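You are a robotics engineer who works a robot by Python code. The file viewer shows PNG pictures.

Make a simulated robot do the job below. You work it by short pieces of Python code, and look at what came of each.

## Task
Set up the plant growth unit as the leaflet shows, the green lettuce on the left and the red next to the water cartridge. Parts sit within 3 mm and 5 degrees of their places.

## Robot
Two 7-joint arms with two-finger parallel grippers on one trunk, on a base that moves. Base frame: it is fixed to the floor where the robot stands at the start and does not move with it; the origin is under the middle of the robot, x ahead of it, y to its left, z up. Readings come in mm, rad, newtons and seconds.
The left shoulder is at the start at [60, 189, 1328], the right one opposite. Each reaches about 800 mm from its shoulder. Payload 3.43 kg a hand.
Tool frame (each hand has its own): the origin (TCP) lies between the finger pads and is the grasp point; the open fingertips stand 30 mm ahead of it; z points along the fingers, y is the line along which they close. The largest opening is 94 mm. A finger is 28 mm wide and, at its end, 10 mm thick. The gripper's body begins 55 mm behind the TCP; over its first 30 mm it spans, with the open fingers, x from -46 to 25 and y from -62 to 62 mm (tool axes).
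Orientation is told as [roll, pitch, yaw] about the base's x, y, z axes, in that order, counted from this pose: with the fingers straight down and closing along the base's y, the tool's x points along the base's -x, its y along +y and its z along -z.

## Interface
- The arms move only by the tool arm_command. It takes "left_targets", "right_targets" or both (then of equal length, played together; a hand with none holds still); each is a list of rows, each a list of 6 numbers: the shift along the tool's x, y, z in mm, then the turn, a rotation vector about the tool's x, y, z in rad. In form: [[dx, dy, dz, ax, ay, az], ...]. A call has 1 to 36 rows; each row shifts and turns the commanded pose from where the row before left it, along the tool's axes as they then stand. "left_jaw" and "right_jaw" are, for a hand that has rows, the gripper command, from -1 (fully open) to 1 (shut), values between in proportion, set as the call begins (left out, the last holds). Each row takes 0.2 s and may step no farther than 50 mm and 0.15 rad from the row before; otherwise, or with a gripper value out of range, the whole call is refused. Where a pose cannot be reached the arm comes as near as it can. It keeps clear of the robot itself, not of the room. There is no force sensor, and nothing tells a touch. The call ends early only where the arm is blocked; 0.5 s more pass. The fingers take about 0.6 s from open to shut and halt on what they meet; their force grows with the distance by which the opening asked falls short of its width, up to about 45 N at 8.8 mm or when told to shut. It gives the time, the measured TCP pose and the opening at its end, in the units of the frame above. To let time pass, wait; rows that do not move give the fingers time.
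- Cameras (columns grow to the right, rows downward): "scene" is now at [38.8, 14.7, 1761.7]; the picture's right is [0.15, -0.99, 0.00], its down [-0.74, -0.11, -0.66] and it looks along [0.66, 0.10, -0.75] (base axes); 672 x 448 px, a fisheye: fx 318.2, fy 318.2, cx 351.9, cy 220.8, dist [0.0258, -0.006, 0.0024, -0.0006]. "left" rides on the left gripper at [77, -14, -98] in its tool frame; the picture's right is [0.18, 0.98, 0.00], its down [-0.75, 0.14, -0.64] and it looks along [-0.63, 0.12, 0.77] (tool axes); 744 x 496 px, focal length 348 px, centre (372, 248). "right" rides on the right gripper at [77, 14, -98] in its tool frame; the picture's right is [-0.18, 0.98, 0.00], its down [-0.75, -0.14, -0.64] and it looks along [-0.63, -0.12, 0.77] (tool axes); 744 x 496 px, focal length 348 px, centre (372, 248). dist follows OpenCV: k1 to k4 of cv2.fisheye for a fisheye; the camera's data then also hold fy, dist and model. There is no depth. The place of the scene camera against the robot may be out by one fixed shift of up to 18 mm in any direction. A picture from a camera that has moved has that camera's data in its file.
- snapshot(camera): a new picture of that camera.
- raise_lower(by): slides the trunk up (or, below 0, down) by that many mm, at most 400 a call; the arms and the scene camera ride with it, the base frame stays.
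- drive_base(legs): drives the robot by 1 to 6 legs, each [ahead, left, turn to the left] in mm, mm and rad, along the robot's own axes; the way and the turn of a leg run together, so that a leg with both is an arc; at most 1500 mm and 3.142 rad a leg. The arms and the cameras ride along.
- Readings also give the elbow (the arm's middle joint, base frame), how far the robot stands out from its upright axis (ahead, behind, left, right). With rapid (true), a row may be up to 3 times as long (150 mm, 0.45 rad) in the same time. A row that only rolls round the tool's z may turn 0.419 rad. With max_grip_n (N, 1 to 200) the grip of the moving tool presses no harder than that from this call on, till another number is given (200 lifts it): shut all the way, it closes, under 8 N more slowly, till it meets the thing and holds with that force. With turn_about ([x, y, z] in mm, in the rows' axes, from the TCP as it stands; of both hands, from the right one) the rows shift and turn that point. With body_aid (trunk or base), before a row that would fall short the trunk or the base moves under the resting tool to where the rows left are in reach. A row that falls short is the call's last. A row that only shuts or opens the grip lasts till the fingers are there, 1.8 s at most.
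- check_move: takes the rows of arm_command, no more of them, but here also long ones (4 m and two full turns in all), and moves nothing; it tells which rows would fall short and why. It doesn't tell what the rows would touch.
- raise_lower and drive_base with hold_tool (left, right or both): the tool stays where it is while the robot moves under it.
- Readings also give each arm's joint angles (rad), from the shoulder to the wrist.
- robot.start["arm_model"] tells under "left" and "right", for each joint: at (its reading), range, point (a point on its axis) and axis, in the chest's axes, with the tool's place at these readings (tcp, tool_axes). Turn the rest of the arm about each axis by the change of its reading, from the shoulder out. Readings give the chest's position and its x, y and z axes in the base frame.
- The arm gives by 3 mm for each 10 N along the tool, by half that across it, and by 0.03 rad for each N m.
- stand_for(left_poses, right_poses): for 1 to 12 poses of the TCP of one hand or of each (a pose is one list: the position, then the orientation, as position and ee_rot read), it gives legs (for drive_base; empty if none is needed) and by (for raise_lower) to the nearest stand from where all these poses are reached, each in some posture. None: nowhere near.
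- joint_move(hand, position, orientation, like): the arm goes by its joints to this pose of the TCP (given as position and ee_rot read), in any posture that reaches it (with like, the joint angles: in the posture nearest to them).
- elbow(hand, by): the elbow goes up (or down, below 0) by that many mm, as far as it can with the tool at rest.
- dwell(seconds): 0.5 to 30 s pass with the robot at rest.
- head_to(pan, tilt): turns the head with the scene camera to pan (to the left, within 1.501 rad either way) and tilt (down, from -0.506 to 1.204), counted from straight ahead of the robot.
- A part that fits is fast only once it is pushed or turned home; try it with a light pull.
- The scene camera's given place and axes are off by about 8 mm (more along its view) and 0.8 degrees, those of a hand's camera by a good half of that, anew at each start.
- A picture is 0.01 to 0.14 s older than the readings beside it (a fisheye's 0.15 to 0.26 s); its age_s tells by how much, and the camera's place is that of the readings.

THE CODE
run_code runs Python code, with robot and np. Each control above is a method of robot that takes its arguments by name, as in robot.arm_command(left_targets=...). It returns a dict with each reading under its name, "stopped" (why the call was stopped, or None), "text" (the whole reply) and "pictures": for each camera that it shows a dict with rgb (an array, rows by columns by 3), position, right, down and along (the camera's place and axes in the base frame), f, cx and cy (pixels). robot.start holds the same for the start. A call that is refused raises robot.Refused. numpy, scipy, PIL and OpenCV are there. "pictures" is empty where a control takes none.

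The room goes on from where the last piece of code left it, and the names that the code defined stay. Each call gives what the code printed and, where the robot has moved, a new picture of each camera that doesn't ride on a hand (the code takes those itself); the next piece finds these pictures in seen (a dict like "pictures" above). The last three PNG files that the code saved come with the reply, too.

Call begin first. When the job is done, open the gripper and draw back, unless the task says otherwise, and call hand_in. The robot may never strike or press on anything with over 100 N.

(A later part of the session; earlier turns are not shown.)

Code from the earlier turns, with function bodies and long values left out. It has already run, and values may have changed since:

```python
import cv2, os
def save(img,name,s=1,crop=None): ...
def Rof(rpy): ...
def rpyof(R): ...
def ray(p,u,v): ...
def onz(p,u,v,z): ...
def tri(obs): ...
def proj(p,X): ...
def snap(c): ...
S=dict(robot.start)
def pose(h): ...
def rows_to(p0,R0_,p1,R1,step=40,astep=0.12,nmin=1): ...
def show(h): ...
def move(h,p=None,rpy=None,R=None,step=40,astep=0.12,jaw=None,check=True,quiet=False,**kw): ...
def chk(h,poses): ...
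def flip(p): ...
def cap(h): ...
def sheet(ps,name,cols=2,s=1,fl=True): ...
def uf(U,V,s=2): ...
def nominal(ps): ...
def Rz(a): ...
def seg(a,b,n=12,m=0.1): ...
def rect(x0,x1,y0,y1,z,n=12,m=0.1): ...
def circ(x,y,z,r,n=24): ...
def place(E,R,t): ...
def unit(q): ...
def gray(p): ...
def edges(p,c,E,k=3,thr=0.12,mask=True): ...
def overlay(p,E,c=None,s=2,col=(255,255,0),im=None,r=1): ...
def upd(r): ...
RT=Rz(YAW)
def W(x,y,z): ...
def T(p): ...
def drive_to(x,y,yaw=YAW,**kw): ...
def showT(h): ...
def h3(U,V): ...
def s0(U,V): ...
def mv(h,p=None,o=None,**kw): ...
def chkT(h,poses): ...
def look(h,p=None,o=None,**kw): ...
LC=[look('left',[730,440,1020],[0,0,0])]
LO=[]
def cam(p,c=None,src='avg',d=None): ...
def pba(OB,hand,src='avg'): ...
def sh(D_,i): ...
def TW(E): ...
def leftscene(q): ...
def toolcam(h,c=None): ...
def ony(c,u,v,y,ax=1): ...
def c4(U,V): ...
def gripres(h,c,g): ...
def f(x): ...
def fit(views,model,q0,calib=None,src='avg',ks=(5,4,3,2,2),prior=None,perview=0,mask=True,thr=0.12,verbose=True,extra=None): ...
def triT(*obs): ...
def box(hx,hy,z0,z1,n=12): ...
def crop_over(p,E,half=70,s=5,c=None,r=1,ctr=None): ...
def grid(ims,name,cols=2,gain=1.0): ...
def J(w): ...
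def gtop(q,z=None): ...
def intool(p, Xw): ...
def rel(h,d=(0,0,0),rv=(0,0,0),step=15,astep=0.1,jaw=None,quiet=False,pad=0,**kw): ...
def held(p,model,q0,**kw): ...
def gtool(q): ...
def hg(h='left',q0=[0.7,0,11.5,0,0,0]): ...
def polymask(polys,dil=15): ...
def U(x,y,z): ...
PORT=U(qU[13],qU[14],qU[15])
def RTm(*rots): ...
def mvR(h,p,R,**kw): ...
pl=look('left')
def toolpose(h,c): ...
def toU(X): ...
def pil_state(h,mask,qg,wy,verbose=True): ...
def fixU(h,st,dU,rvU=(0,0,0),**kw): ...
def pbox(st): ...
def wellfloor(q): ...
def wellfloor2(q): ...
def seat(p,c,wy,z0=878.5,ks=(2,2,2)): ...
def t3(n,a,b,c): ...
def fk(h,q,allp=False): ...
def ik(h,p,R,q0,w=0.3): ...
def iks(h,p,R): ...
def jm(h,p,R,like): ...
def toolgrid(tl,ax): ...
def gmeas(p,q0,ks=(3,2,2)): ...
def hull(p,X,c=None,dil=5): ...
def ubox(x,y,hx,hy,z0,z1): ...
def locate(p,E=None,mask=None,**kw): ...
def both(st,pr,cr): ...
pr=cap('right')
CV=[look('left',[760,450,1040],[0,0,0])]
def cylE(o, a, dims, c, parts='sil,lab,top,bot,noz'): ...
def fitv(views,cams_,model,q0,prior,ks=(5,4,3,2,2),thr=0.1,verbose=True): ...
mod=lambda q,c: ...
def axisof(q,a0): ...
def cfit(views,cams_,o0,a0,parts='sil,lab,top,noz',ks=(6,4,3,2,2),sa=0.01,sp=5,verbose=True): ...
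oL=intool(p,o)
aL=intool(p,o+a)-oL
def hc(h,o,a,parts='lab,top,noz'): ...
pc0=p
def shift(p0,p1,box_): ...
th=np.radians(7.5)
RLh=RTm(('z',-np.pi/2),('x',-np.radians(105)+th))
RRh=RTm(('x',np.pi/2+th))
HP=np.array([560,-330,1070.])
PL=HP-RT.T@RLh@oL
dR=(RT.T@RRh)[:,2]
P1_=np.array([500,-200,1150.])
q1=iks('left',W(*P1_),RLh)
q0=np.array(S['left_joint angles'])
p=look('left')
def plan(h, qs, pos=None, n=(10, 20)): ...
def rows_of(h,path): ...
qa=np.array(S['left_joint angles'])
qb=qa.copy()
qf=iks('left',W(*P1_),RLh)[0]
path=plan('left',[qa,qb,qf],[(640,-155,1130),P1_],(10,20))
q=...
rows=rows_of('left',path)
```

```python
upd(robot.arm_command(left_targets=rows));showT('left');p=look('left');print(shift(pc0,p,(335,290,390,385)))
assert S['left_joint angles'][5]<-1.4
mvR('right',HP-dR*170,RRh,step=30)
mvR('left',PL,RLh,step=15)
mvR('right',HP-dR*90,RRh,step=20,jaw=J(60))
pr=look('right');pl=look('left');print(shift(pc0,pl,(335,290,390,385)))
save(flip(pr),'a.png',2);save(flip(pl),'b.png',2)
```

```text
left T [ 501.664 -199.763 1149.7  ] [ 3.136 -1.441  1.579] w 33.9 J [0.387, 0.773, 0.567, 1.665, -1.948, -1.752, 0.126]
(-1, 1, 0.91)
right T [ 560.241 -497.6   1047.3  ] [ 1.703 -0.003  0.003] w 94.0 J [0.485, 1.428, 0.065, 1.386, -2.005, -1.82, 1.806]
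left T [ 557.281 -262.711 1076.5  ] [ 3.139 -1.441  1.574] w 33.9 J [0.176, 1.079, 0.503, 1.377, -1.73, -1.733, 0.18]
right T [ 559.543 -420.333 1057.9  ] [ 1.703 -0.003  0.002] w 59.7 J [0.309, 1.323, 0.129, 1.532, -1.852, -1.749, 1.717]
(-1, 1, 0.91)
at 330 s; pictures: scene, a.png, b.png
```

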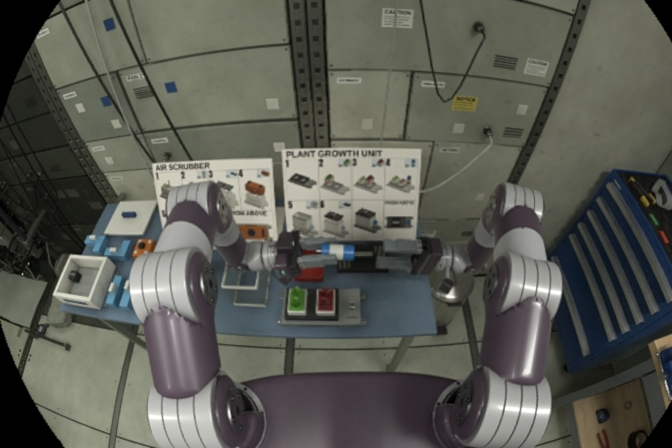

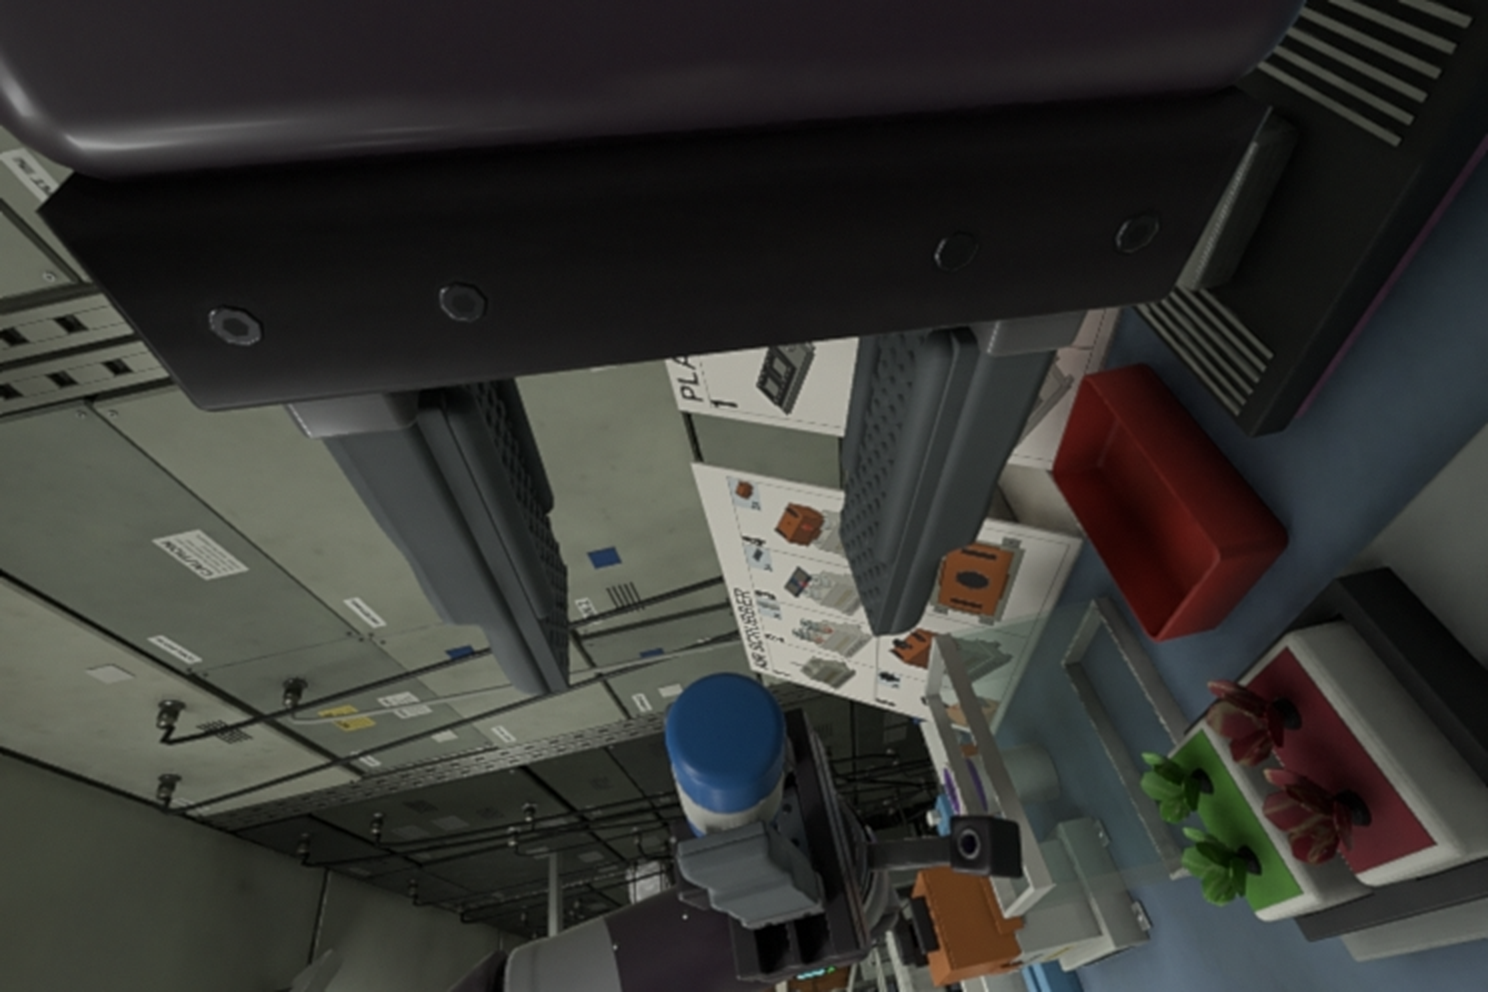

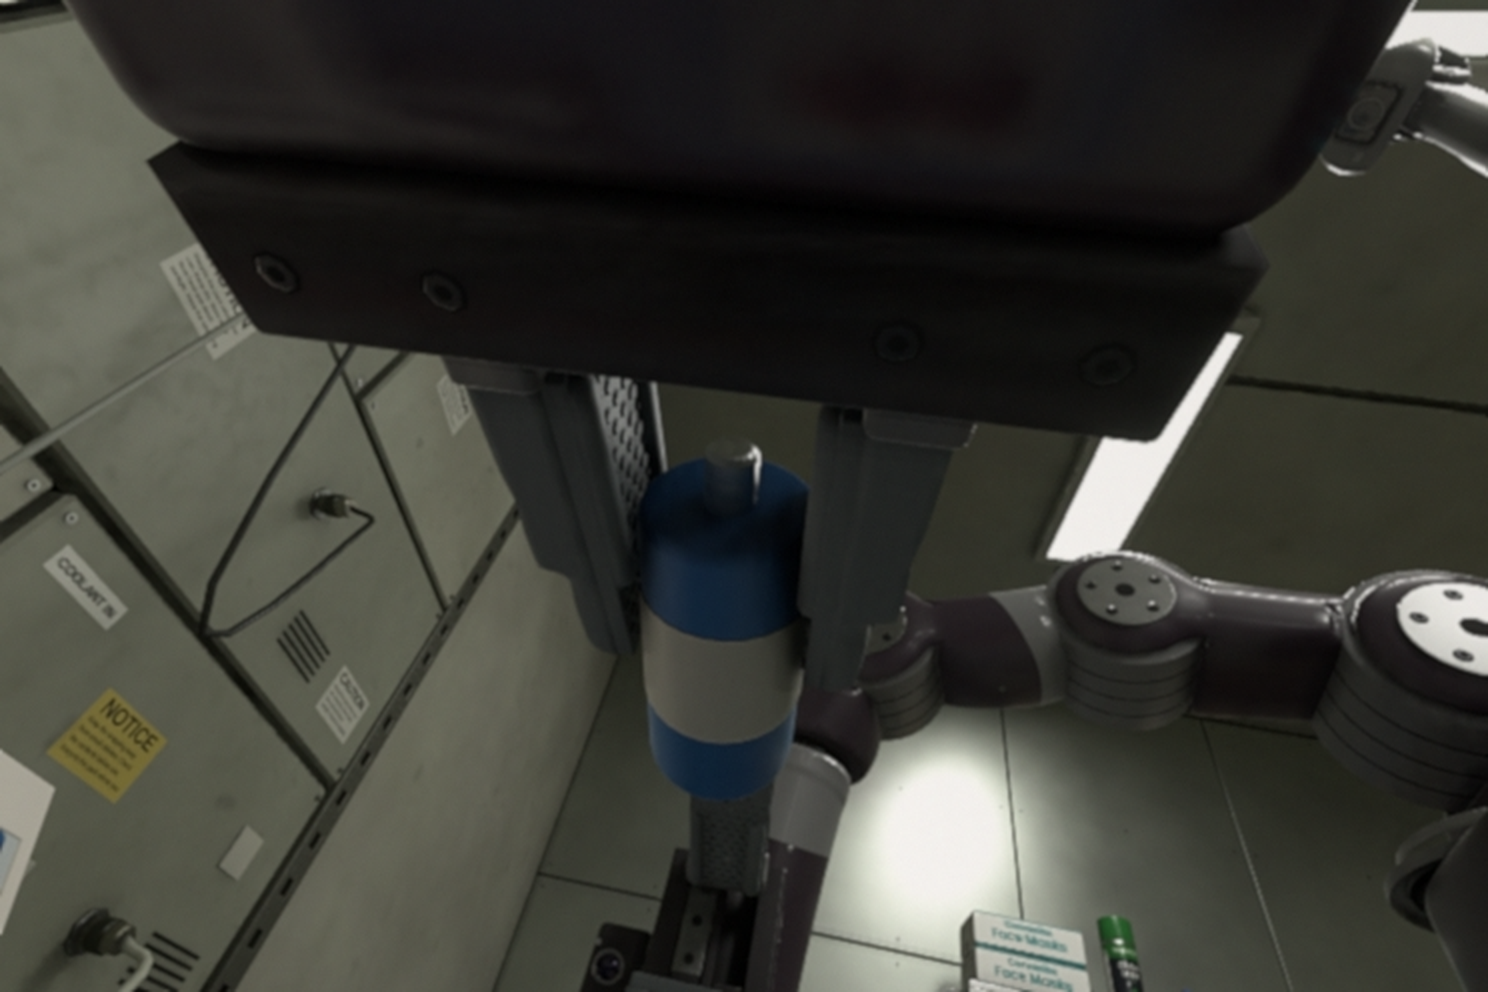

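```python
DIM=np.array([17.0,23.5,56.0,71,83.5,4.3])
def cart2(o0=None,a0=None,partsR='sil,lab,bot',partsL='lab,top,noz,bot,sil'):
    pr=look('right');pl=cap('left');cr,cl=cam(pr),cam(pl);tL,RL=toolpose('left',cl)
    o0=tL+RL@oL;a0=RL@aL;pr['mask']=False;pl['mask']=False
    def oa(q): a=axisof(q[3:],a0);return q[:3]-40*a,a
    q=fitv([pr,pl],[cr,cl],lambda q,c:cylE(*oa(q),DIM,c,partsR if c is cr else partsL),np.r_[o0+40*a0,0,0],[3,3,3,.03,.03],(6,4,3,2,2))
    o,a=oa(q);oR=intool(pr,o);aR=intool(pr,o+a)-oR;o2=intool(pl,o)
    print('right tool: o',oR,'a',aR,'| left tool: o',o2,'a',intool(pl,o+a)-o2)
    grid([crop_over(pr,cylE(o,a,DIM,cr),100,4,cr),crop_over(pl,cylE(o,a,DIM,cl),100,4,cl)],'a.png',gain=1.6)
    return oR,aR
oR,aR=cart2()
```

```text
n [72, 87] med [0.515 0.43 ]
q [ 485.279 -401.125 1074.822    0.017   -0.009]
sd [0.064 0.156 0.098 0.005 0.003]
right tool: o [ 1.091  0.345 90.93 ] a [-0.005 -0.022  1.   ] | left tool: o [14.724 -0.127 66.274] a [-0.237  0.004 -0.972]
at 330 s; pictures: scene, a.png
```

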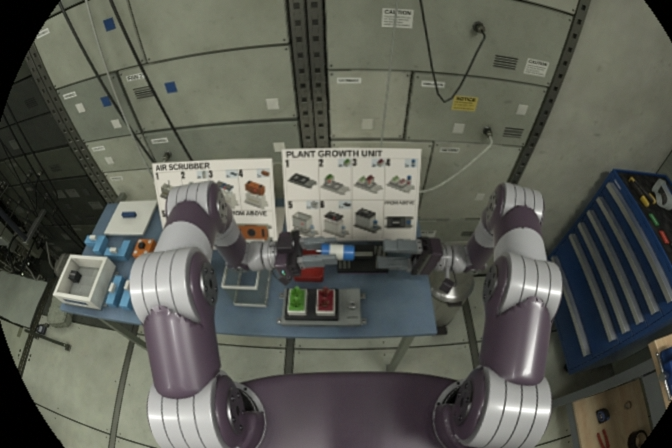

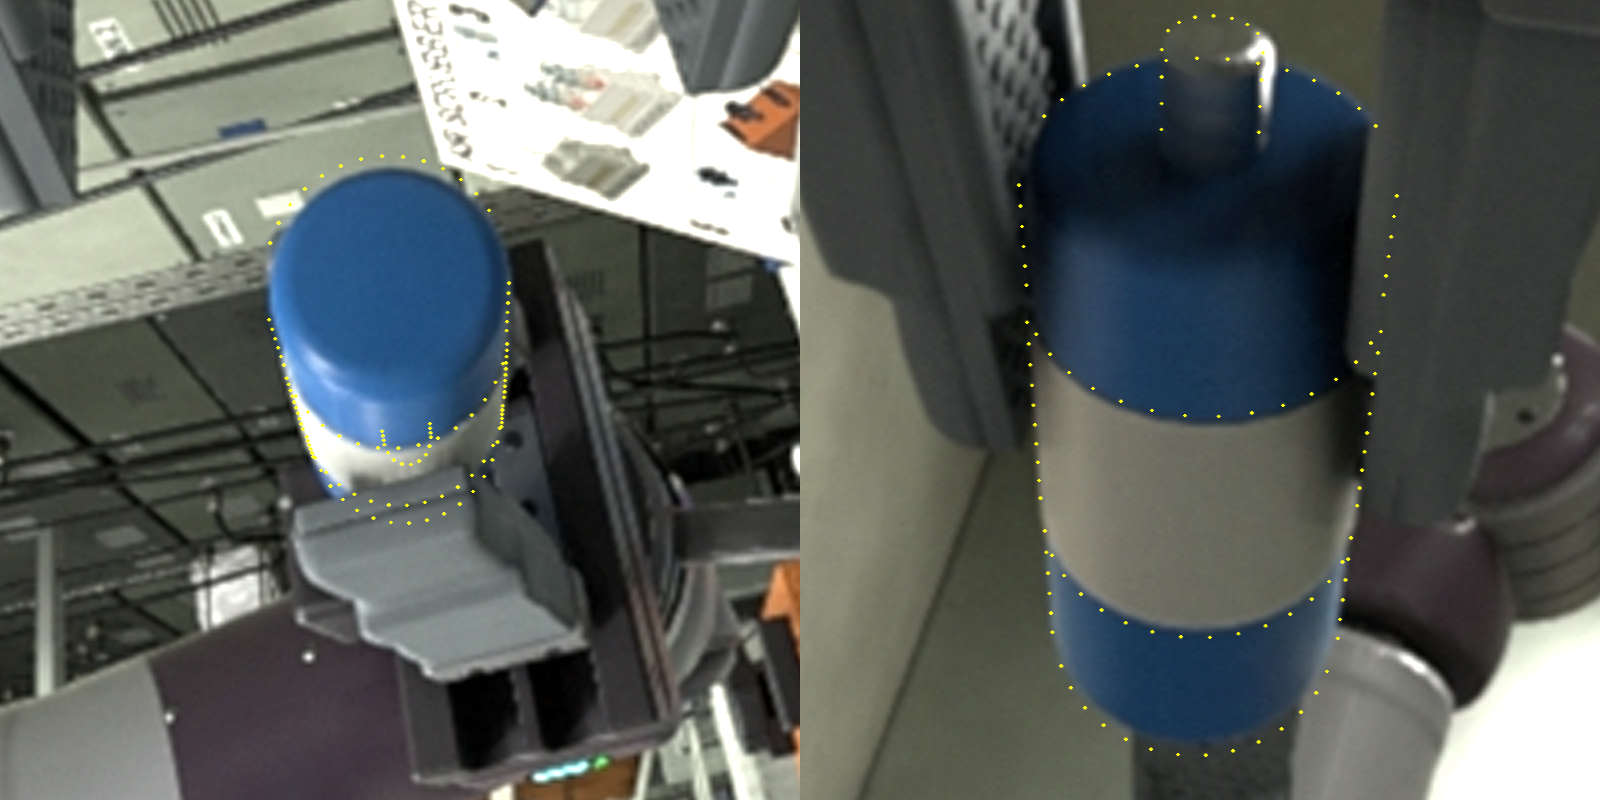

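```python
rel('right',(0.7*oR[0],oR[1]-aR[1]*0+0.0-0.018*50,50),(0.018,0,0),step=7)
oR,aR=cart2()
rel('right',(0.7*oR[0],0.7*(oR[1]+15*aR[1]),oR[2]+2),step=5)
oR,aR=cart2(partsL='lab,top,noz')
```

```text
right T [ 558.926 -369.228 1064.5  ] [ 1.685 -0.001 -0.004] w 59.7 J [0.185, 1.269, 0.161, 1.604, -1.73, -1.703, 1.676]
n [67, 95] med [0.523 0.686]
q [ 485.46  -400.758 1074.941    0.033   -0.006]
sd [0.071 0.149 0.083 0.004 0.003]
right tool: o [ 0.663  2.724 40.046] a [ 0.004 -0.02   1.   ] | left tool: o [13.927  0.094 66.306] a [-0.221  0.001 -0.975]
right T [ 557.729 -325.919 1068.1  ] [ 1.685  0.001 -0.006] w 59.7 J [0.075, 1.241, 0.175, 1.634, -1.62, -1.691, 1.66]
n [62, 45] med [0.554 0.447]
q [ 484.808 -400.256 1074.537    0.039   -0.024]
sd [0.106 0.15  0.074 0.003 0.003]
right tool: o [ 1.502  2.38  -2.582] a [-0.013 -0.028  1.   ] | left tool: o [14.082 -1.384 66.108] a [-0.215  0.019 -0.976]
at 335 s; pictures: scene, a.png
```

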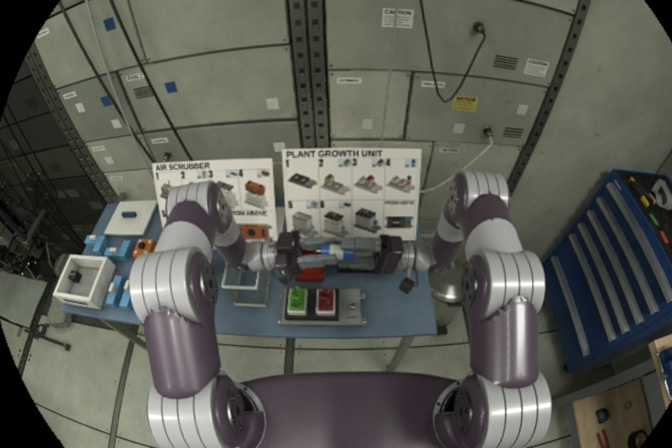

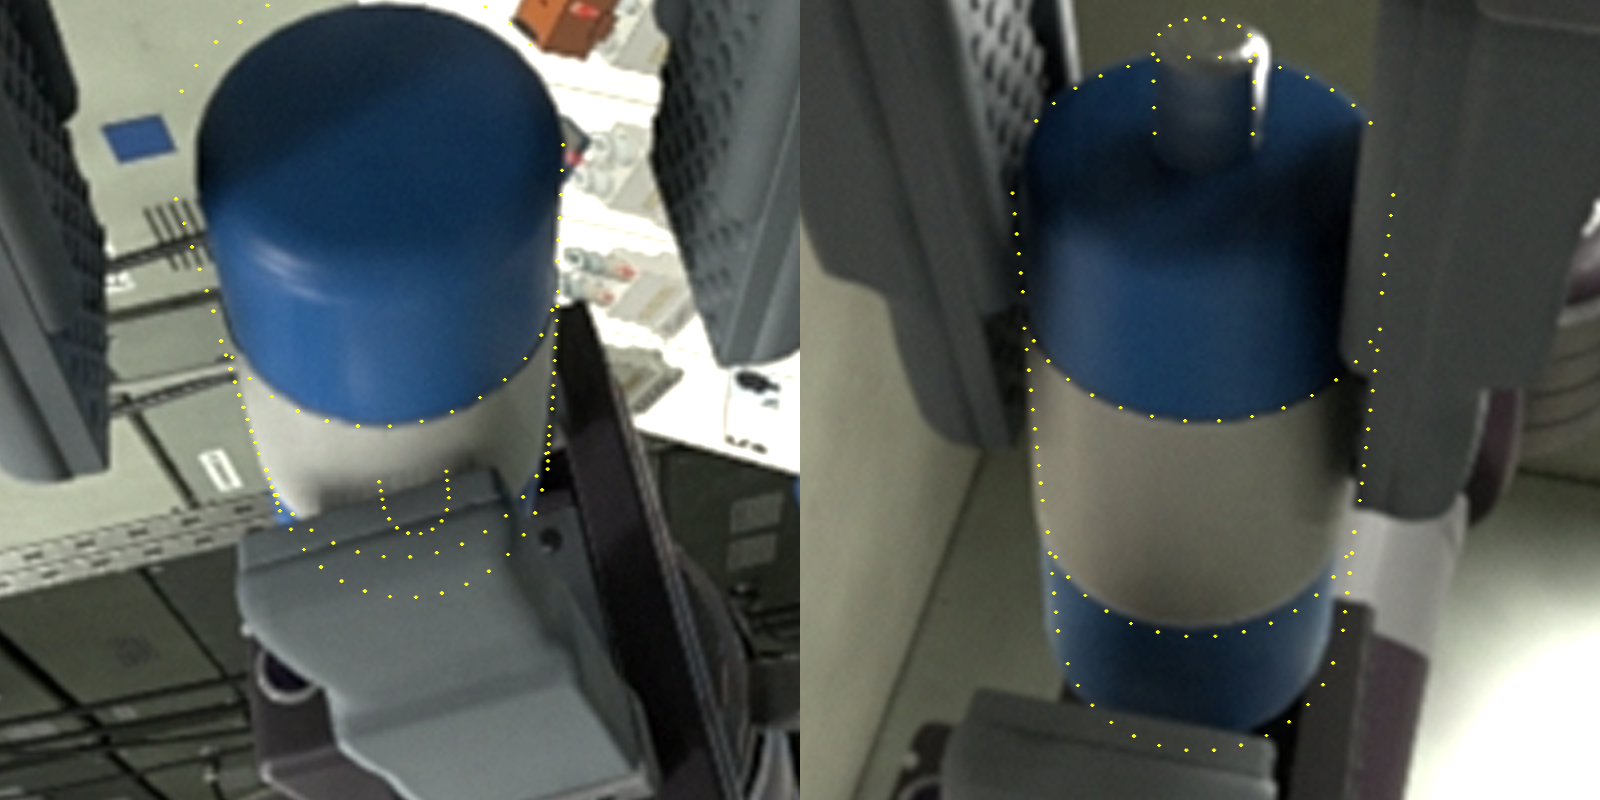

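```python
def cylE(o,a,dims,c,parts='sil,lab,top,bot,noz'):
    r,s1,s2,s3,s4,rn=dims;a=a/np.linalg.norm(a);v=c['position']-o;sv=v@a;w=v-sv*a;D=np.linalg.norm(w);e1=w/D;e2=np.cross(a,e1)
    def arc(s,rr,a0,a1,n):
        t=np.linspace(a0,a1,n)[:,None];return np.hstack([o+s*a+rr*(np.cos(t)*e1+np.sin(t)*e2),-np.sin(t)*e1+np.cos(t)*e2])
    def sil(sa,sb,rr,n):
        th=np.arccos(rr/D);return [seg(o+sa*a+rr*(np.cos(th)*e1+sg*np.sin(th)*e2),o+sb*a+rr*(np.cos(th)*e1+sg*np.sin(th)*e2),n) for sg in(-1,1)]
    E=[]
    if 'sil' in parts: E+=sil(2,s1,r,6)+sil(s1,s2,r+0.35,10)+sil(s2,s3-1,r,6)
    if 'lab' in parts: E+=[arc(s1,r+0.2,-1.1,1.1,14),arc(s2,r+0.2,-1.1,1.1,14)]
    if 'top' in parts: E+=[arc(s3-0.4,r-0.4,np.pi-1.2,np.pi+1.2,14) if sv>s3 else arc(s3-.8,r-.2,-1.2,1.2,14)]
    if 'bot' in parts: E+=[arc(1.2,r-0.3,-1.2,1.2,14) if sv>0 else arc(0.8,r-.6,np.pi-1.2,np.pi+1.2,14)]
    if 'noz' in parts: E+=sil(s3+2,s4,rn,4)+[arc(s4-.2,rn-.2,np.pi-1.2,np.pi+1.2,7) if sv>s4 else arc(s4-.2,rn-.2,-1.2,1.2,7)]
    return np.vstack(E)
vs=[LC[0],LO[2],LO[4]]+CV;cs=[cam(p) for p in vs]
def mod(q,c):
    i=[k is c for k in cs].index(True);return cylE(W(*q[:3])+q[9+3*i:12+3*i],np.array([0,0,1.]),q[3:9],c)
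qC=fitv(vs,cs,mod,np.r_[818.5,384.8,821,16.4,22,54,69,82,4.2,np.zeros(18)],np.r_[5,5,3,3,8,8,8,8,2,np.ones(18)*0.6],ks=(4,3,3,2,2))
DIM=qC[3:9].copy()
pr=cap('right');pr['mask']=False;tc=toolcam('right')
oR,aR=cfit([pr],[tc],np.array([0.5,1,-0.5]),np.array([0,-0.02,1]),'sil,lab,bot',sa=0.015,sp=3);print(oR,aR)
grid([crop_over(pr,cylE(oR,aR,DIM,tc),100,4,tc),crop_over(vs[5],mod(qC,cs[5]),80,5,cs[5])],'a.png',gain=1.6)
```

```text
n [102, 106, 107, 89, 105, 107] med [0.188 0.189 0.215 0.207 0.196 0.36 ]
q [818.183 384.632 821.091  17.139  22.178  54.149  69.133  81.596   4.598   0.077  -0.105   0.247  -0.951   0.127  -0.373  -0.763   0.458  -0.155
   0.752   0.293   0.305   0.657   0.278  -0.002   0.224  -1.052  -0.019]
sd [0.356 0.352 0.789 0.064 0.293 0.313 0.354 0.421 0.115 0.381 0.314 0.488 0.278 0.363 0.448 0.378 0.346 0.482 0.331 0.311 0.522 0.315 0.385 0.478
 0.352 0.417 0.437]
n [77] med [0.248]
q [-0.786  0.992 42.621  0.004 -0.015]
sd [0.193 0.071 0.34  0.007 0.003]
[-0.637  1.197  2.622] [-0.004 -0.005  1.   ]
at 335 s; pictures: a.png
```

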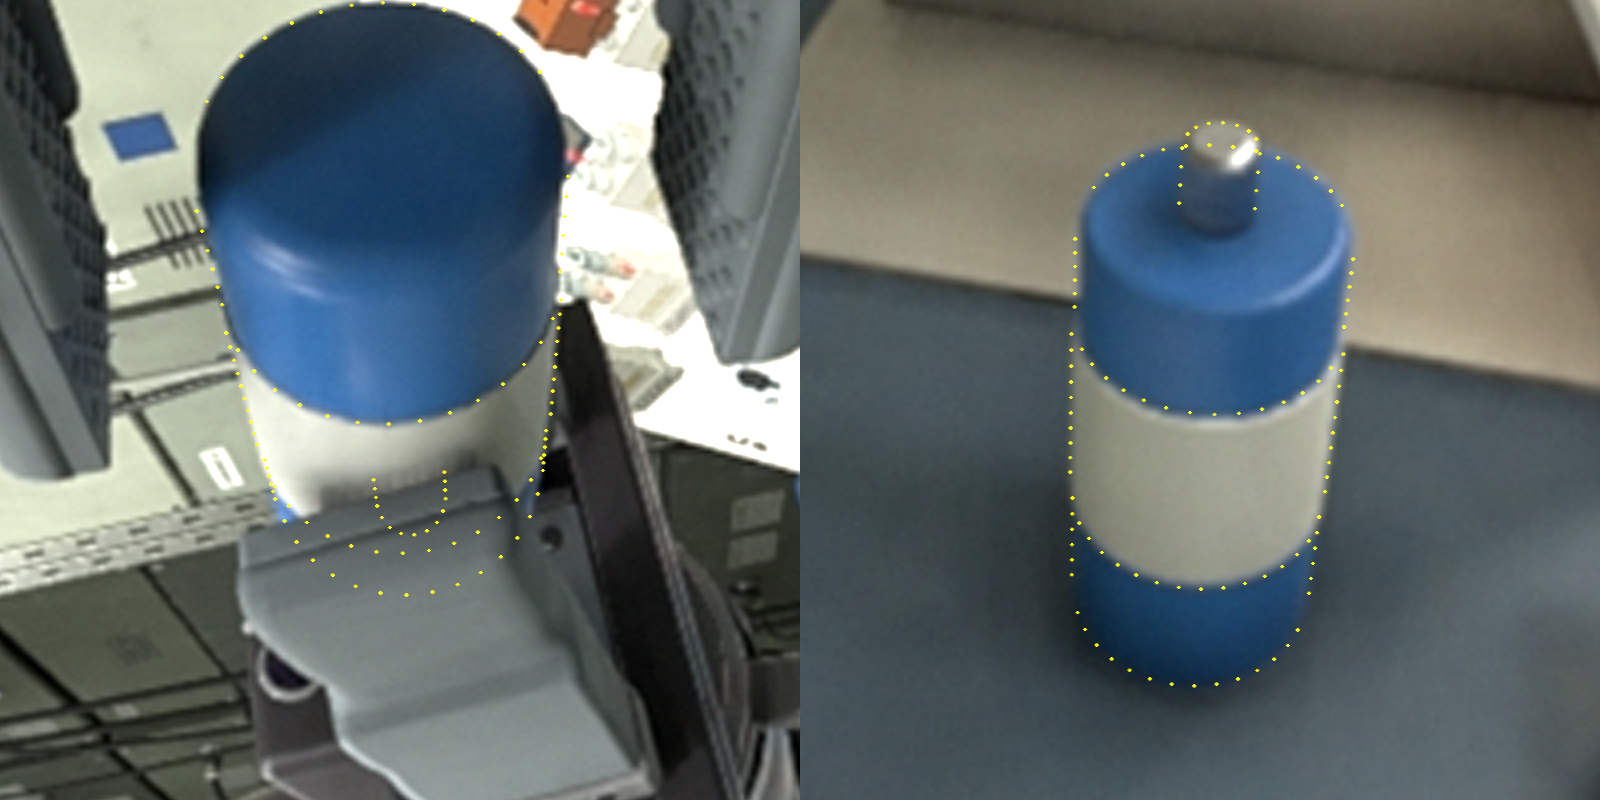

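```python
rel('right',(0,0.7,2),step=2)
rel('right',jaw=1,max_grip_n=35,pad=8)
pr=look('right');pr['mask']=False
oR,aR=cfit([pr],[tc],np.array([0,0,0.5]),np.array([0,0,1.]),'lab,bot,sil',sa=0.01,sp=3);print(oR,aR)
pl=cap('left');showT('left')
grid([crop_over(pr,cylE(oR,aR,DIM,tc),130,3,tc),cv2.resize(flip(pl)[200:460,240:500],(780,780),interpolation=cv2.INTER_CUBIC)],'a.png',gain=1.6)
```

```text
right T [ 557.911 -323.425 1072.   ] [ 1.685  0.001 -0.004] w 59.7 J [0.066, 1.236, 0.176, 1.641, -1.613, -1.691, 1.658]
right T [ 558.407 -323.83  1072.1  ] [ 1.684  0.    -0.004] w 33.5 J [0.068, 1.236, 0.176, 1.639, -1.614, -1.689, 1.663]
n [70] med [0.307]
q [-0.937  0.186 39.95   0.001  0.003]
sd [0.206 0.084 0.344 0.006 0.004]
[-0.889  0.297 -0.05 ] [-0.001 -0.003  1.   ]
left T [ 558.084 -261.209 1075.4  ] [-3.137 -1.44   1.569] w 33.9 J [0.176, 1.077, 0.504, 1.377, -1.728, -1.733, 0.182]
at 339 s; pictures: scene, a.png
```

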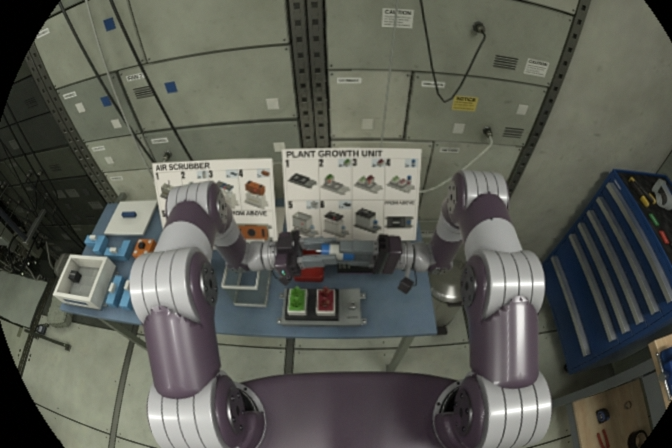

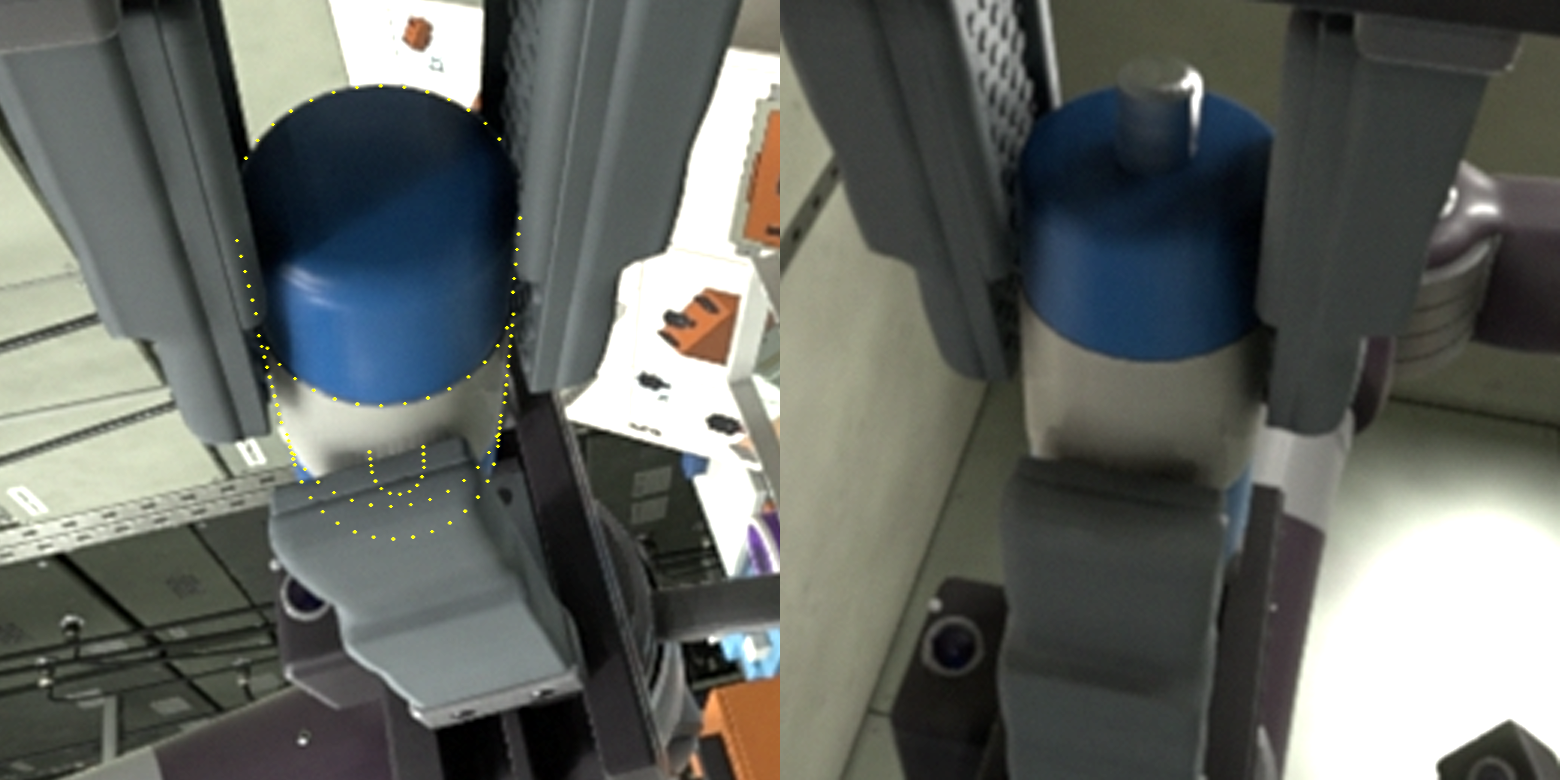

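```python
pr0=pr
rel('left',jaw=J(64),max_grip_n=200,pad=3)
pr=look('right');print(shift(pr0,pr,(330,260,400,345)),S['right_gripper_width'])
rel('left',np.array([-0.22,0,-0.975])*70,step=8)
pr=look('right');pr['mask']=False;pl=cap('left');pl['mask']=False
oR,aR=cfit([pr],[tc],oR,aR,'lab,bot,sil,top',sa=0.01,sp=3);print(oR,aR)
tR,RR=toolpose('right',cam(pr))
o,a=cfit([pl],[cam(pl)],tR+RR@oR,RR@aR,'lab,sil,top,noz',sa=0.02,sp=2);print(RR.T@(o-tR),RR.T@a,RR.T@(o+a*DIM[4]-tR))
grid([crop_over(pr,cylE(oR,aR,DIM,tc),100,4,tc),crop_over(pl,cylE(o,a,DIM,cam(pl)),100,4)],'a.png',gain=1.6)
```

```text
left T [ 557.917 -260.427 1077.7  ] [-3.129 -1.44   1.562] w 63.9 J [0.176, 1.075, 0.503, 1.379, -1.728, -1.733, 0.183]
(0, 0, 0.96) 33.5
left T [ 560.319 -193.336 1083.2  ] [-3.129 -1.439  1.56 ] w 63.9 J [0.344, 1.094, 0.471, 1.325, -1.881, -1.784, 0.241]
n [85] med [0.492]
q [-1.213  0.298 40.118  0.005  0.002]
sd [0.197 0.083 0.369 0.005 0.004]
[-0.969  0.489  0.119] [-0.006 -0.005  1.   ]
n [83] med [0.362]
q [ 487.341 -395.42  1075.513    0.012    0.016]
sd [0.112 0.615 0.281 0.008 0.004]
[-1.902  0.775 -0.339] [ 0.01  -0.017  1.   ] [-1.06  -0.593 81.241]
at 344 s; pictures: scene, a.png
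```

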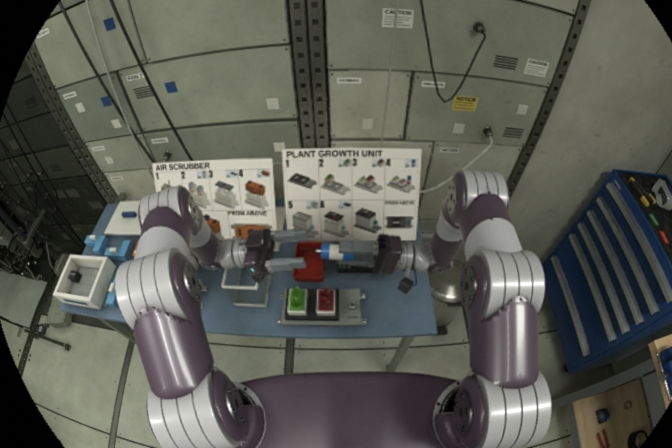

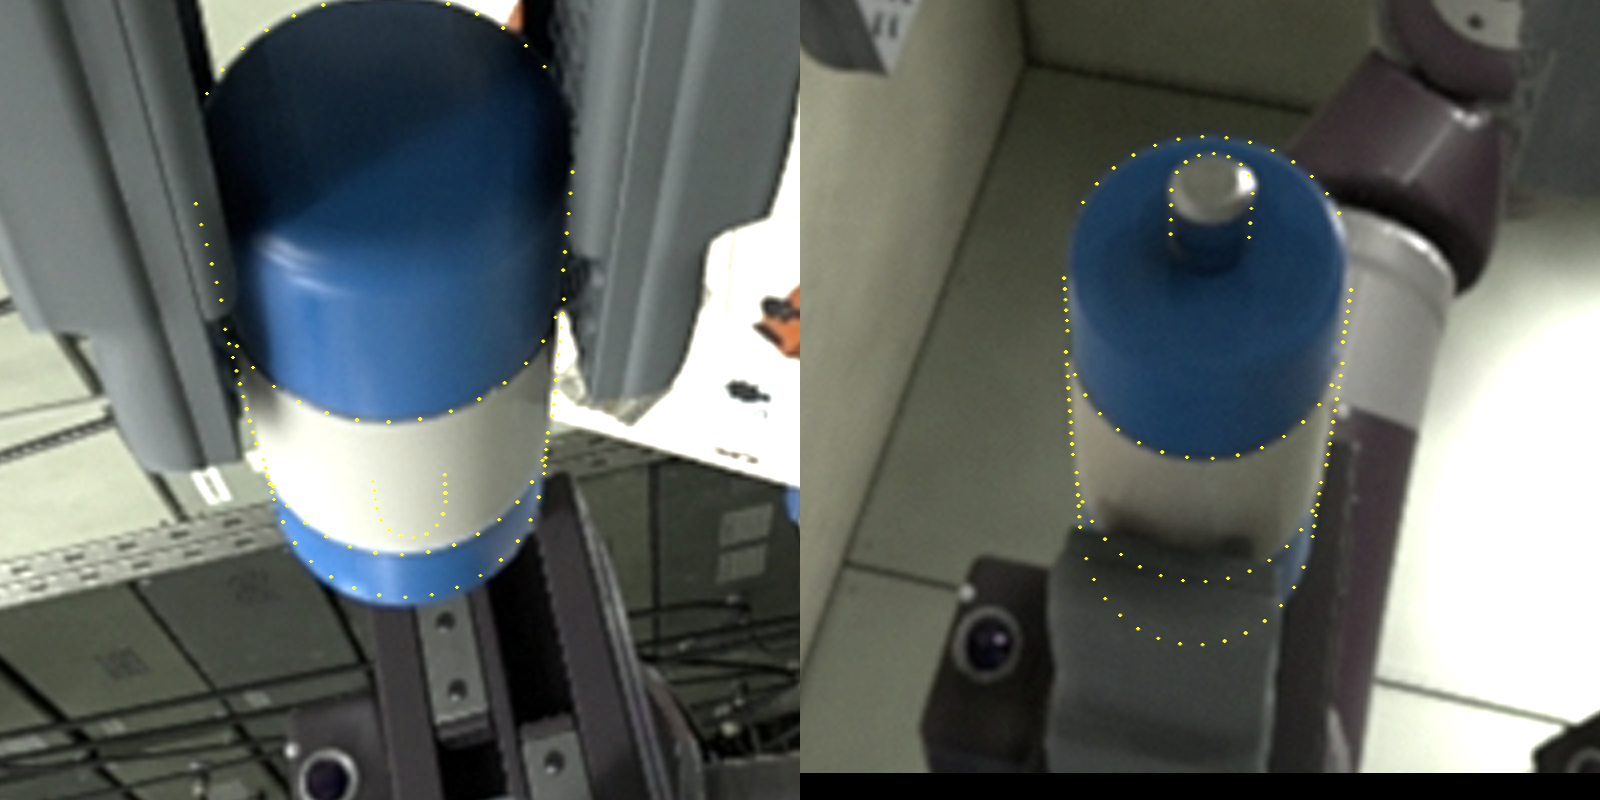

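```python
OR=np.array([-1.2,0.2,0.0]);AR=np.array([0.001,-0.003,1.0])
mvR('left',(520,-150,1100),RLh,step=20)
Rins=RTm(('z',1.2))
qa=np.array(S['right_joint angles']);qb=qa.copy();qb[:]=0.2,0.5,0.45,1.85,0,-0.5,0.2
PE=(540,-400,1060)
qf=iks('right',W(*PE),RTm(('z',0.3)));print(qf)
qf=[q for q in qf if abs(q[4])<0.5][0]
def planq(h,qs,pos,n):
    # refine the via postures so that they really lie at the given points
    return plan(h,qs,pos,n)
qb[0]=qf[0];qb[1:4]=qf[1:4]
path=plan('right',[qa,qb,qf],[(630,-422,1090),PE],(22,12))
def simp(h,path,tip):
    q=np.array(S[h+'_joint angles'])
    for i,(p_,R_,_) in enumerate(path):
        q,e=ik(h,p_,R_,q,w=1)
        if i%2: print(T(p_),T(p_+R_@tip),q,round(e,2))
    rows=rows_of(h,path);print(len(rows));print(robot.check_move(**{h+'_targets':rows[:36]})['text']);return rows
rows=simp('right',path,np.array([0,0,82]))
```

```text
left T [ 515.91  -148.339 1101.9  ] [-3.125 -1.44   1.555] w 63.9 J [0.492, 0.986, 0.522, 1.435, -2.04, -1.792, 0.178]
[array([-0.278,  0.556,  0.224,  1.902,  0.001,  0.459, -0.012])]
[ 563.315 -331.796 1072.   ] [ 573.897 -250.494 1073.609] [ 0.093  1.136  0.215  1.744 -1.524 -1.589  1.456] 0.0
[ 569.984 -340.816 1073.8  ] [ 590.91  -261.685 1068.806] [ 0.109  1.048  0.254  1.837 -1.411 -1.51   1.248] 0.0
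[ 576.652 -349.837 1075.6  ] [ 607.667 -274.697 1064.799] [ 0.112  0.969  0.291  1.921 -1.276 -1.451  1.05 ] 0.0
[ 583.321 -358.857 1077.4  ] [ 623.716 -289.291 1061.482] [ 0.101  0.897  0.325  1.995 -1.124 -1.408  0.868] 0.0
[ 589.989 -367.878 1079.2  ] [ 638.664 -305.15  1058.689] [ 0.077  0.833  0.352  2.057 -0.959 -1.376  0.709] 0.0
[ 596.658 -376.898 1081.   ] [ 652.199 -321.89  1056.223] [ 0.042  0.777  0.371  2.109 -0.791 -1.344  0.577] 0.0
[ 603.326 -385.918 1082.8  ] [ 664.101 -339.074 1053.875] [ 0.     0.727  0.377  2.149 -0.626 -1.301  0.473] 0.0
[ 609.995 -394.939 1084.6  ] [ 674.249 -356.236 1051.462] [-0.042  0.684  0.371  2.178 -0.473 -1.236  0.39 ] 0.0
[ 616.663 -403.959 1086.4  ] [ 682.617 -372.899 1048.851] [-0.079  0.647  0.352  2.194 -0.343 -1.145  0.322] 0.0
[ 623.332 -412.98  1088.2  ] [ 689.27  -388.603 1045.98 ] [-0.105  0.617  0.321  2.199 -0.24  -1.027  0.264] 0.0
[ 630. -422. 1090.] [ 694.346 -402.931 1042.878] [-0.115  0.594  0.284  2.192 -0.172 -0.888  0.215] 0.0
[ 615.    -418.333 1085.   ] [ 671.342 -401.646 1027.802] [-0.146  0.554  0.236  2.209 -0.156 -0.659  0.195] 0.0
[ 600.    -414.667 1080.   ] [ 646.901 -400.782 1014.182] [-0.176  0.534  0.19   2.202 -0.148 -0.426  0.182] 0.0
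[ 585. -411. 1075.] [ 621.264 -400.27  1002.24 ] [-0.205  0.537  0.145  2.175 -0.174 -0.197  0.2  ] 0.0
[ 570.    -407.333 1070.   ] [ 594.703 -400.027  992.15 ] [-0.232  0.403  0.386  1.964  0.211  0.069 -0.196] 0.06
[ 555.    -403.667 1065.   ] [ 567.512 -399.968  984.044] [-0.256  0.455  0.335  1.918  0.014  0.272 -0.011] 0.0
[ 540. -400. 1060.] [ 540.001 -400.     978.   ] [-0.278  0.516  0.299  1.856  0.001  0.469 -0.012] 0.0
34
right hand would fall short: row 31, 32, 33, 34 (row 31: the arm can't take that pose from this posture; short by 8.0 mm and 0.07 rad; another posture of the arm reaches the last pose; with body_aid the robot looks for a place from which the rows are in reach)
at 346 s; pictures: scene
```

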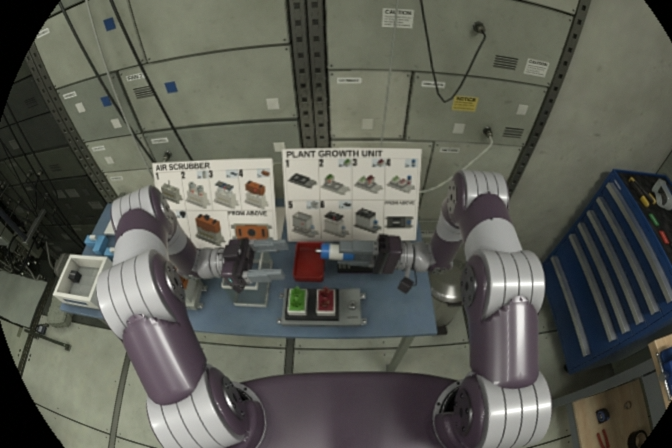

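```python
def inplane(h,q,PE,d,z):
    a,b,pts=fk(h,q,True);u=T(a)-T(pts[0]);u[2]=0;u/=np.linalg.norm(u);v=np.array(PE,float)+u*d;v[2]=z;return v
V=inplane('right',qf,PE,90,1090);print(V)
path=plan('right',[qa,qb,qf],[V,PE],(22,12))
rows=simp('right',path,np.array([0,0,82]))
```

```text
[ 626.284 -374.406 1090.   ]
[ 562.977 -327.469 1072.   ] [ 573.559 -246.167 1073.609] [ 0.081  1.135  0.216  1.746 -1.512 -1.588  1.454] 0.0
[ 569.308 -332.163 1073.8  ] [ 590.234 -253.032 1068.806] [ 0.083  1.047  0.256  1.841 -1.385 -1.511  1.243] 0.0
[ 575.639 -336.857 1075.6  ] [ 606.654 -261.717 1064.799] [ 0.071  0.967  0.294  1.927 -1.235 -1.455  1.044] 0.0
[ 581.969 -341.55  1077.4  ] [ 622.365 -271.984 1061.482] [ 0.043  0.895  0.328  2.002 -1.065 -1.416  0.863] 0.0
[ 588.3   -346.244 1079.2  ] [ 636.975 -283.517 1058.689] [ 0.001  0.832  0.354  2.065 -0.883 -1.387  0.707] 0.0
[ 594.631 -350.938 1081.   ] [ 650.172 -295.93  1056.223] [-0.053  0.777  0.37   2.115 -0.697 -1.357  0.581] 0.0
[ 600.961 -355.632 1082.8  ] [ 661.736 -308.787 1053.875] [-0.113  0.73   0.373  2.153 -0.515 -1.31   0.483] 0.0
[ 607.292 -360.325 1084.6  ] [ 671.546 -321.622 1051.462] [-0.173  0.69   0.361  2.178 -0.348 -1.238  0.403] 0.0
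[ 613.623 -365.019 1086.4  ] [ 679.577 -333.958 1048.851] [-0.224  0.657  0.337  2.191 -0.203 -1.138  0.332] 0.0
[ 619.954 -369.713 1088.2  ] [ 685.892 -345.336 1045.98 ] [-0.26   0.631  0.302  2.192 -0.085 -1.014  0.264] 0.0
[ 626.284 -374.406 1090.   ] [ 690.631 -355.338 1042.878] [-0.279  0.611  0.262  2.181  0.    -0.871  0.2  ] 0.0
[ 611.903 -378.672 1085.   ] [ 668.245 -361.984 1027.802] [-0.279  0.571  0.216  2.198  0.    -0.643  0.165] 0.0
[ 597.523 -382.938 1080.   ] [ 644.423 -369.053 1014.182] [-0.279  0.551  0.171  2.192  0.    -0.412  0.129] 0.0
[ 583.142 -387.203 1075.   ] [ 619.406 -376.473 1002.24 ] [-0.279  0.55   0.13   2.167  0.    -0.186  0.094] 0.0
[ 568.761 -391.469 1070.   ] [ 593.464 -384.163  992.15 ] [-0.279  0.568  0.094  2.125  0.001  0.033  0.059] 0.0
[ 554.381 -395.734 1065.   ] [ 566.893 -392.036  984.044] [-0.279  0.603  0.064  2.071  0.001  0.242  0.023] 0.0
[ 540. -400. 1060.] [ 540.001 -400.     978.   ] [-0.278  0.653  0.04   2.009  0.001  0.439 -0.012] 0.0
34
every row is in reach
at 346 s; pictures: scene
```

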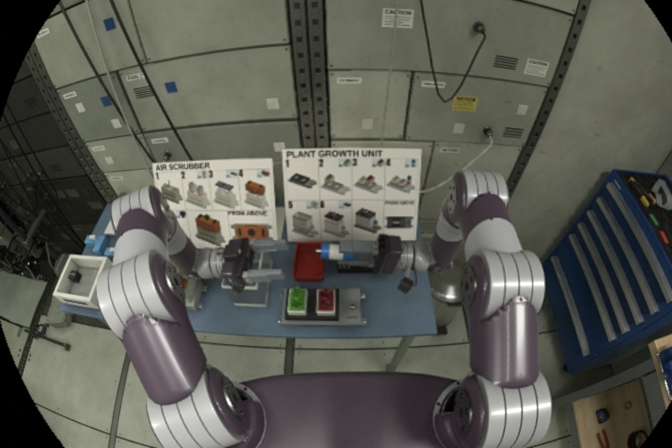

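```python
upd(robot.arm_command(right_targets=rows));showT('right')
pr=look('right');print(shift(pr0,pr,(330,260,400,345)),S['right_gripper_width'])
# left hand: back to a forward-pitched posture for viewing
az=-0.35
Rlv=RTm(('y',-0.72),('z',az))
PLV=np.array([PORT[0],PORT[1],0])-95*np.array([np.cos(az),np.sin(az),0])+[0,0,897]
print(PLV,RT.T@Rlv[:,2],PLV+RT.T@Rlv@[76,-17,-99],PLV+RT.T@Rlv@[0,0,-205])
drive_to(60,-370);showT('left');showT('right')
print(iks('left',W(*PLV),Rlv),iks('right',W(PORT[0],PORT[1],920),Rins),S['chest position'])
```

```text
right T [ 541.211 -402.067 1060.4  ] [-0.001 -0.002  0.301] w 33.5 J [-0.276, 0.646, 0.068, 2.0, -0.005, 0.424, -0.012]
(3, -1, 0.64) 33.5
[ 442.263 -294.442  897.   ] [ 0.619 -0.226 -0.752] [ 321.439 -268.435  921.316] [ 315.284 -248.092 1051.12 ]
base [  56.671 -368.197] -0.199 [465.0, 260.0, 410.0, 270.0]
left T [ 450.169 -197.6   1103.2  ] [ 3.141 -1.442  1.57 ] w 63.9 J [0.49, 0.998, 0.522, 1.424, -2.042, -1.792, 0.176]
right T [ 475.798 -450.951 1061.3  ] [ 0.    -0.006  0.3  ] w 33.5 J [-0.276, 0.644, 0.068, 2.002, -0.005, 0.422, -0.012]
[array([-0.347,  0.974,  0.676,  1.893, -0.01 , -1.121, -0.005])] [array([-0.495,  1.163,  0.144,  1.315,  0.   ,  0.52 , -0.695])] [-20.4, -370.8, 1274.9]
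at 356 s; pictures: scene
```

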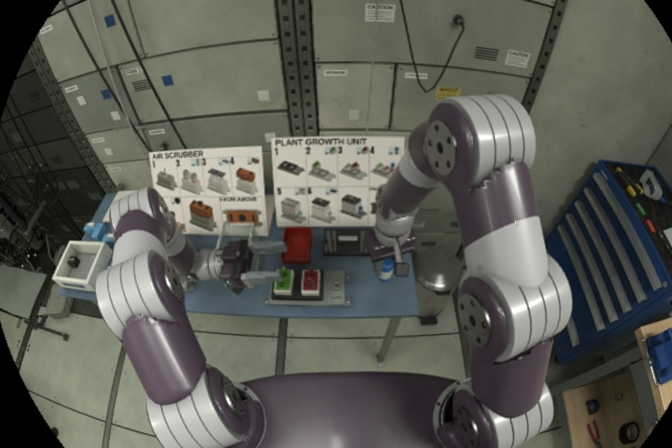

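```python
pr=look('right');pr['mask']=False
oR2,aR2=cfit([pr],[tc],OR,AR,'lab,bot,sil,top',sa=0.01,sp=3,ks=(4,3,2));print(oR2,aR2)
grid([crop_over(pr,cylE(oR2,aR2,DIM,tc),100,4,tc)],'a.png',cols=1,gain=1.5)
qa=np.array(S['left_joint angles']);PA=PLV+[10,40,130]
qf=iks('left',W(*PA),Rlv)[0]
path=plan('left',[qa,qf],[PA],(22,))
rows=simp('left',path,np.array([85,-17,-99]))
```

```text
n [88] med [0.471]
q [-1.935  0.169 41.336 -0.006 -0.003]
sd [0.209 0.08  0.401 0.005 0.004]
[-2.224  0.157  1.337] [0.007 0.    1.   ]
[ 452.664 -201.809 1094.455] [ 424.561 -114.302 1000.292] [ 0.506  0.943  0.567  1.503 -1.951 -1.716  0.122] 0.0
[ 452.624 -207.072 1087.709] [ 412.023 -119.862  997.932] [ 0.519  0.89   0.616  1.586 -1.852 -1.636  0.061] 0.0
[ 452.584 -212.336 1080.964] [ 398.765 -126.357  997.148] [ 0.523  0.834  0.664  1.671 -1.739 -1.56   0.002] 0.0
[ 452.544 -217.599 1074.218] [ 385.255 -133.963  998.118] [ 0.514  0.775  0.709  1.759 -1.608 -1.488 -0.053] 0.0
[ 452.504 -222.862 1067.473] [ 372.006 -142.827 1000.924] [ 0.487  0.712  0.749  1.847 -1.454 -1.425 -0.102] 0.0
[ 452.463 -228.126 1060.727] [ 359.549 -153.062 1005.531] [ 0.437  0.647  0.782  1.933 -1.276 -1.37  -0.14 ] 0.0
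[ 452.423 -233.389 1053.982] [ 348.4   -164.746 1011.769] [ 0.359  0.582  0.803  2.014 -1.073 -1.319 -0.157] 0.0
[ 452.383 -238.652 1047.236] [ 339.033 -177.921 1019.338] [ 0.25   0.521  0.809  2.086 -0.851 -1.261 -0.148] 0.0
[ 452.343 -243.916 1040.491] [ 331.846 -192.585 1027.818] [ 0.117  0.469  0.793  2.143 -0.618 -1.177 -0.112] 0.0
[ 452.303 -249.179 1033.745] [ 327.135 -208.687 1036.692] [-0.026  0.432  0.757  2.18  -0.389 -1.051 -0.068] 0.0
[ 452.263 -254.442 1027.   ] [ 325.082 -226.114 1045.383] [-0.162  0.416  0.703  2.19  -0.168 -0.884 -0.043] 0.0
22
every row is in reach
at 356 s; pictures: scene, a.png
```

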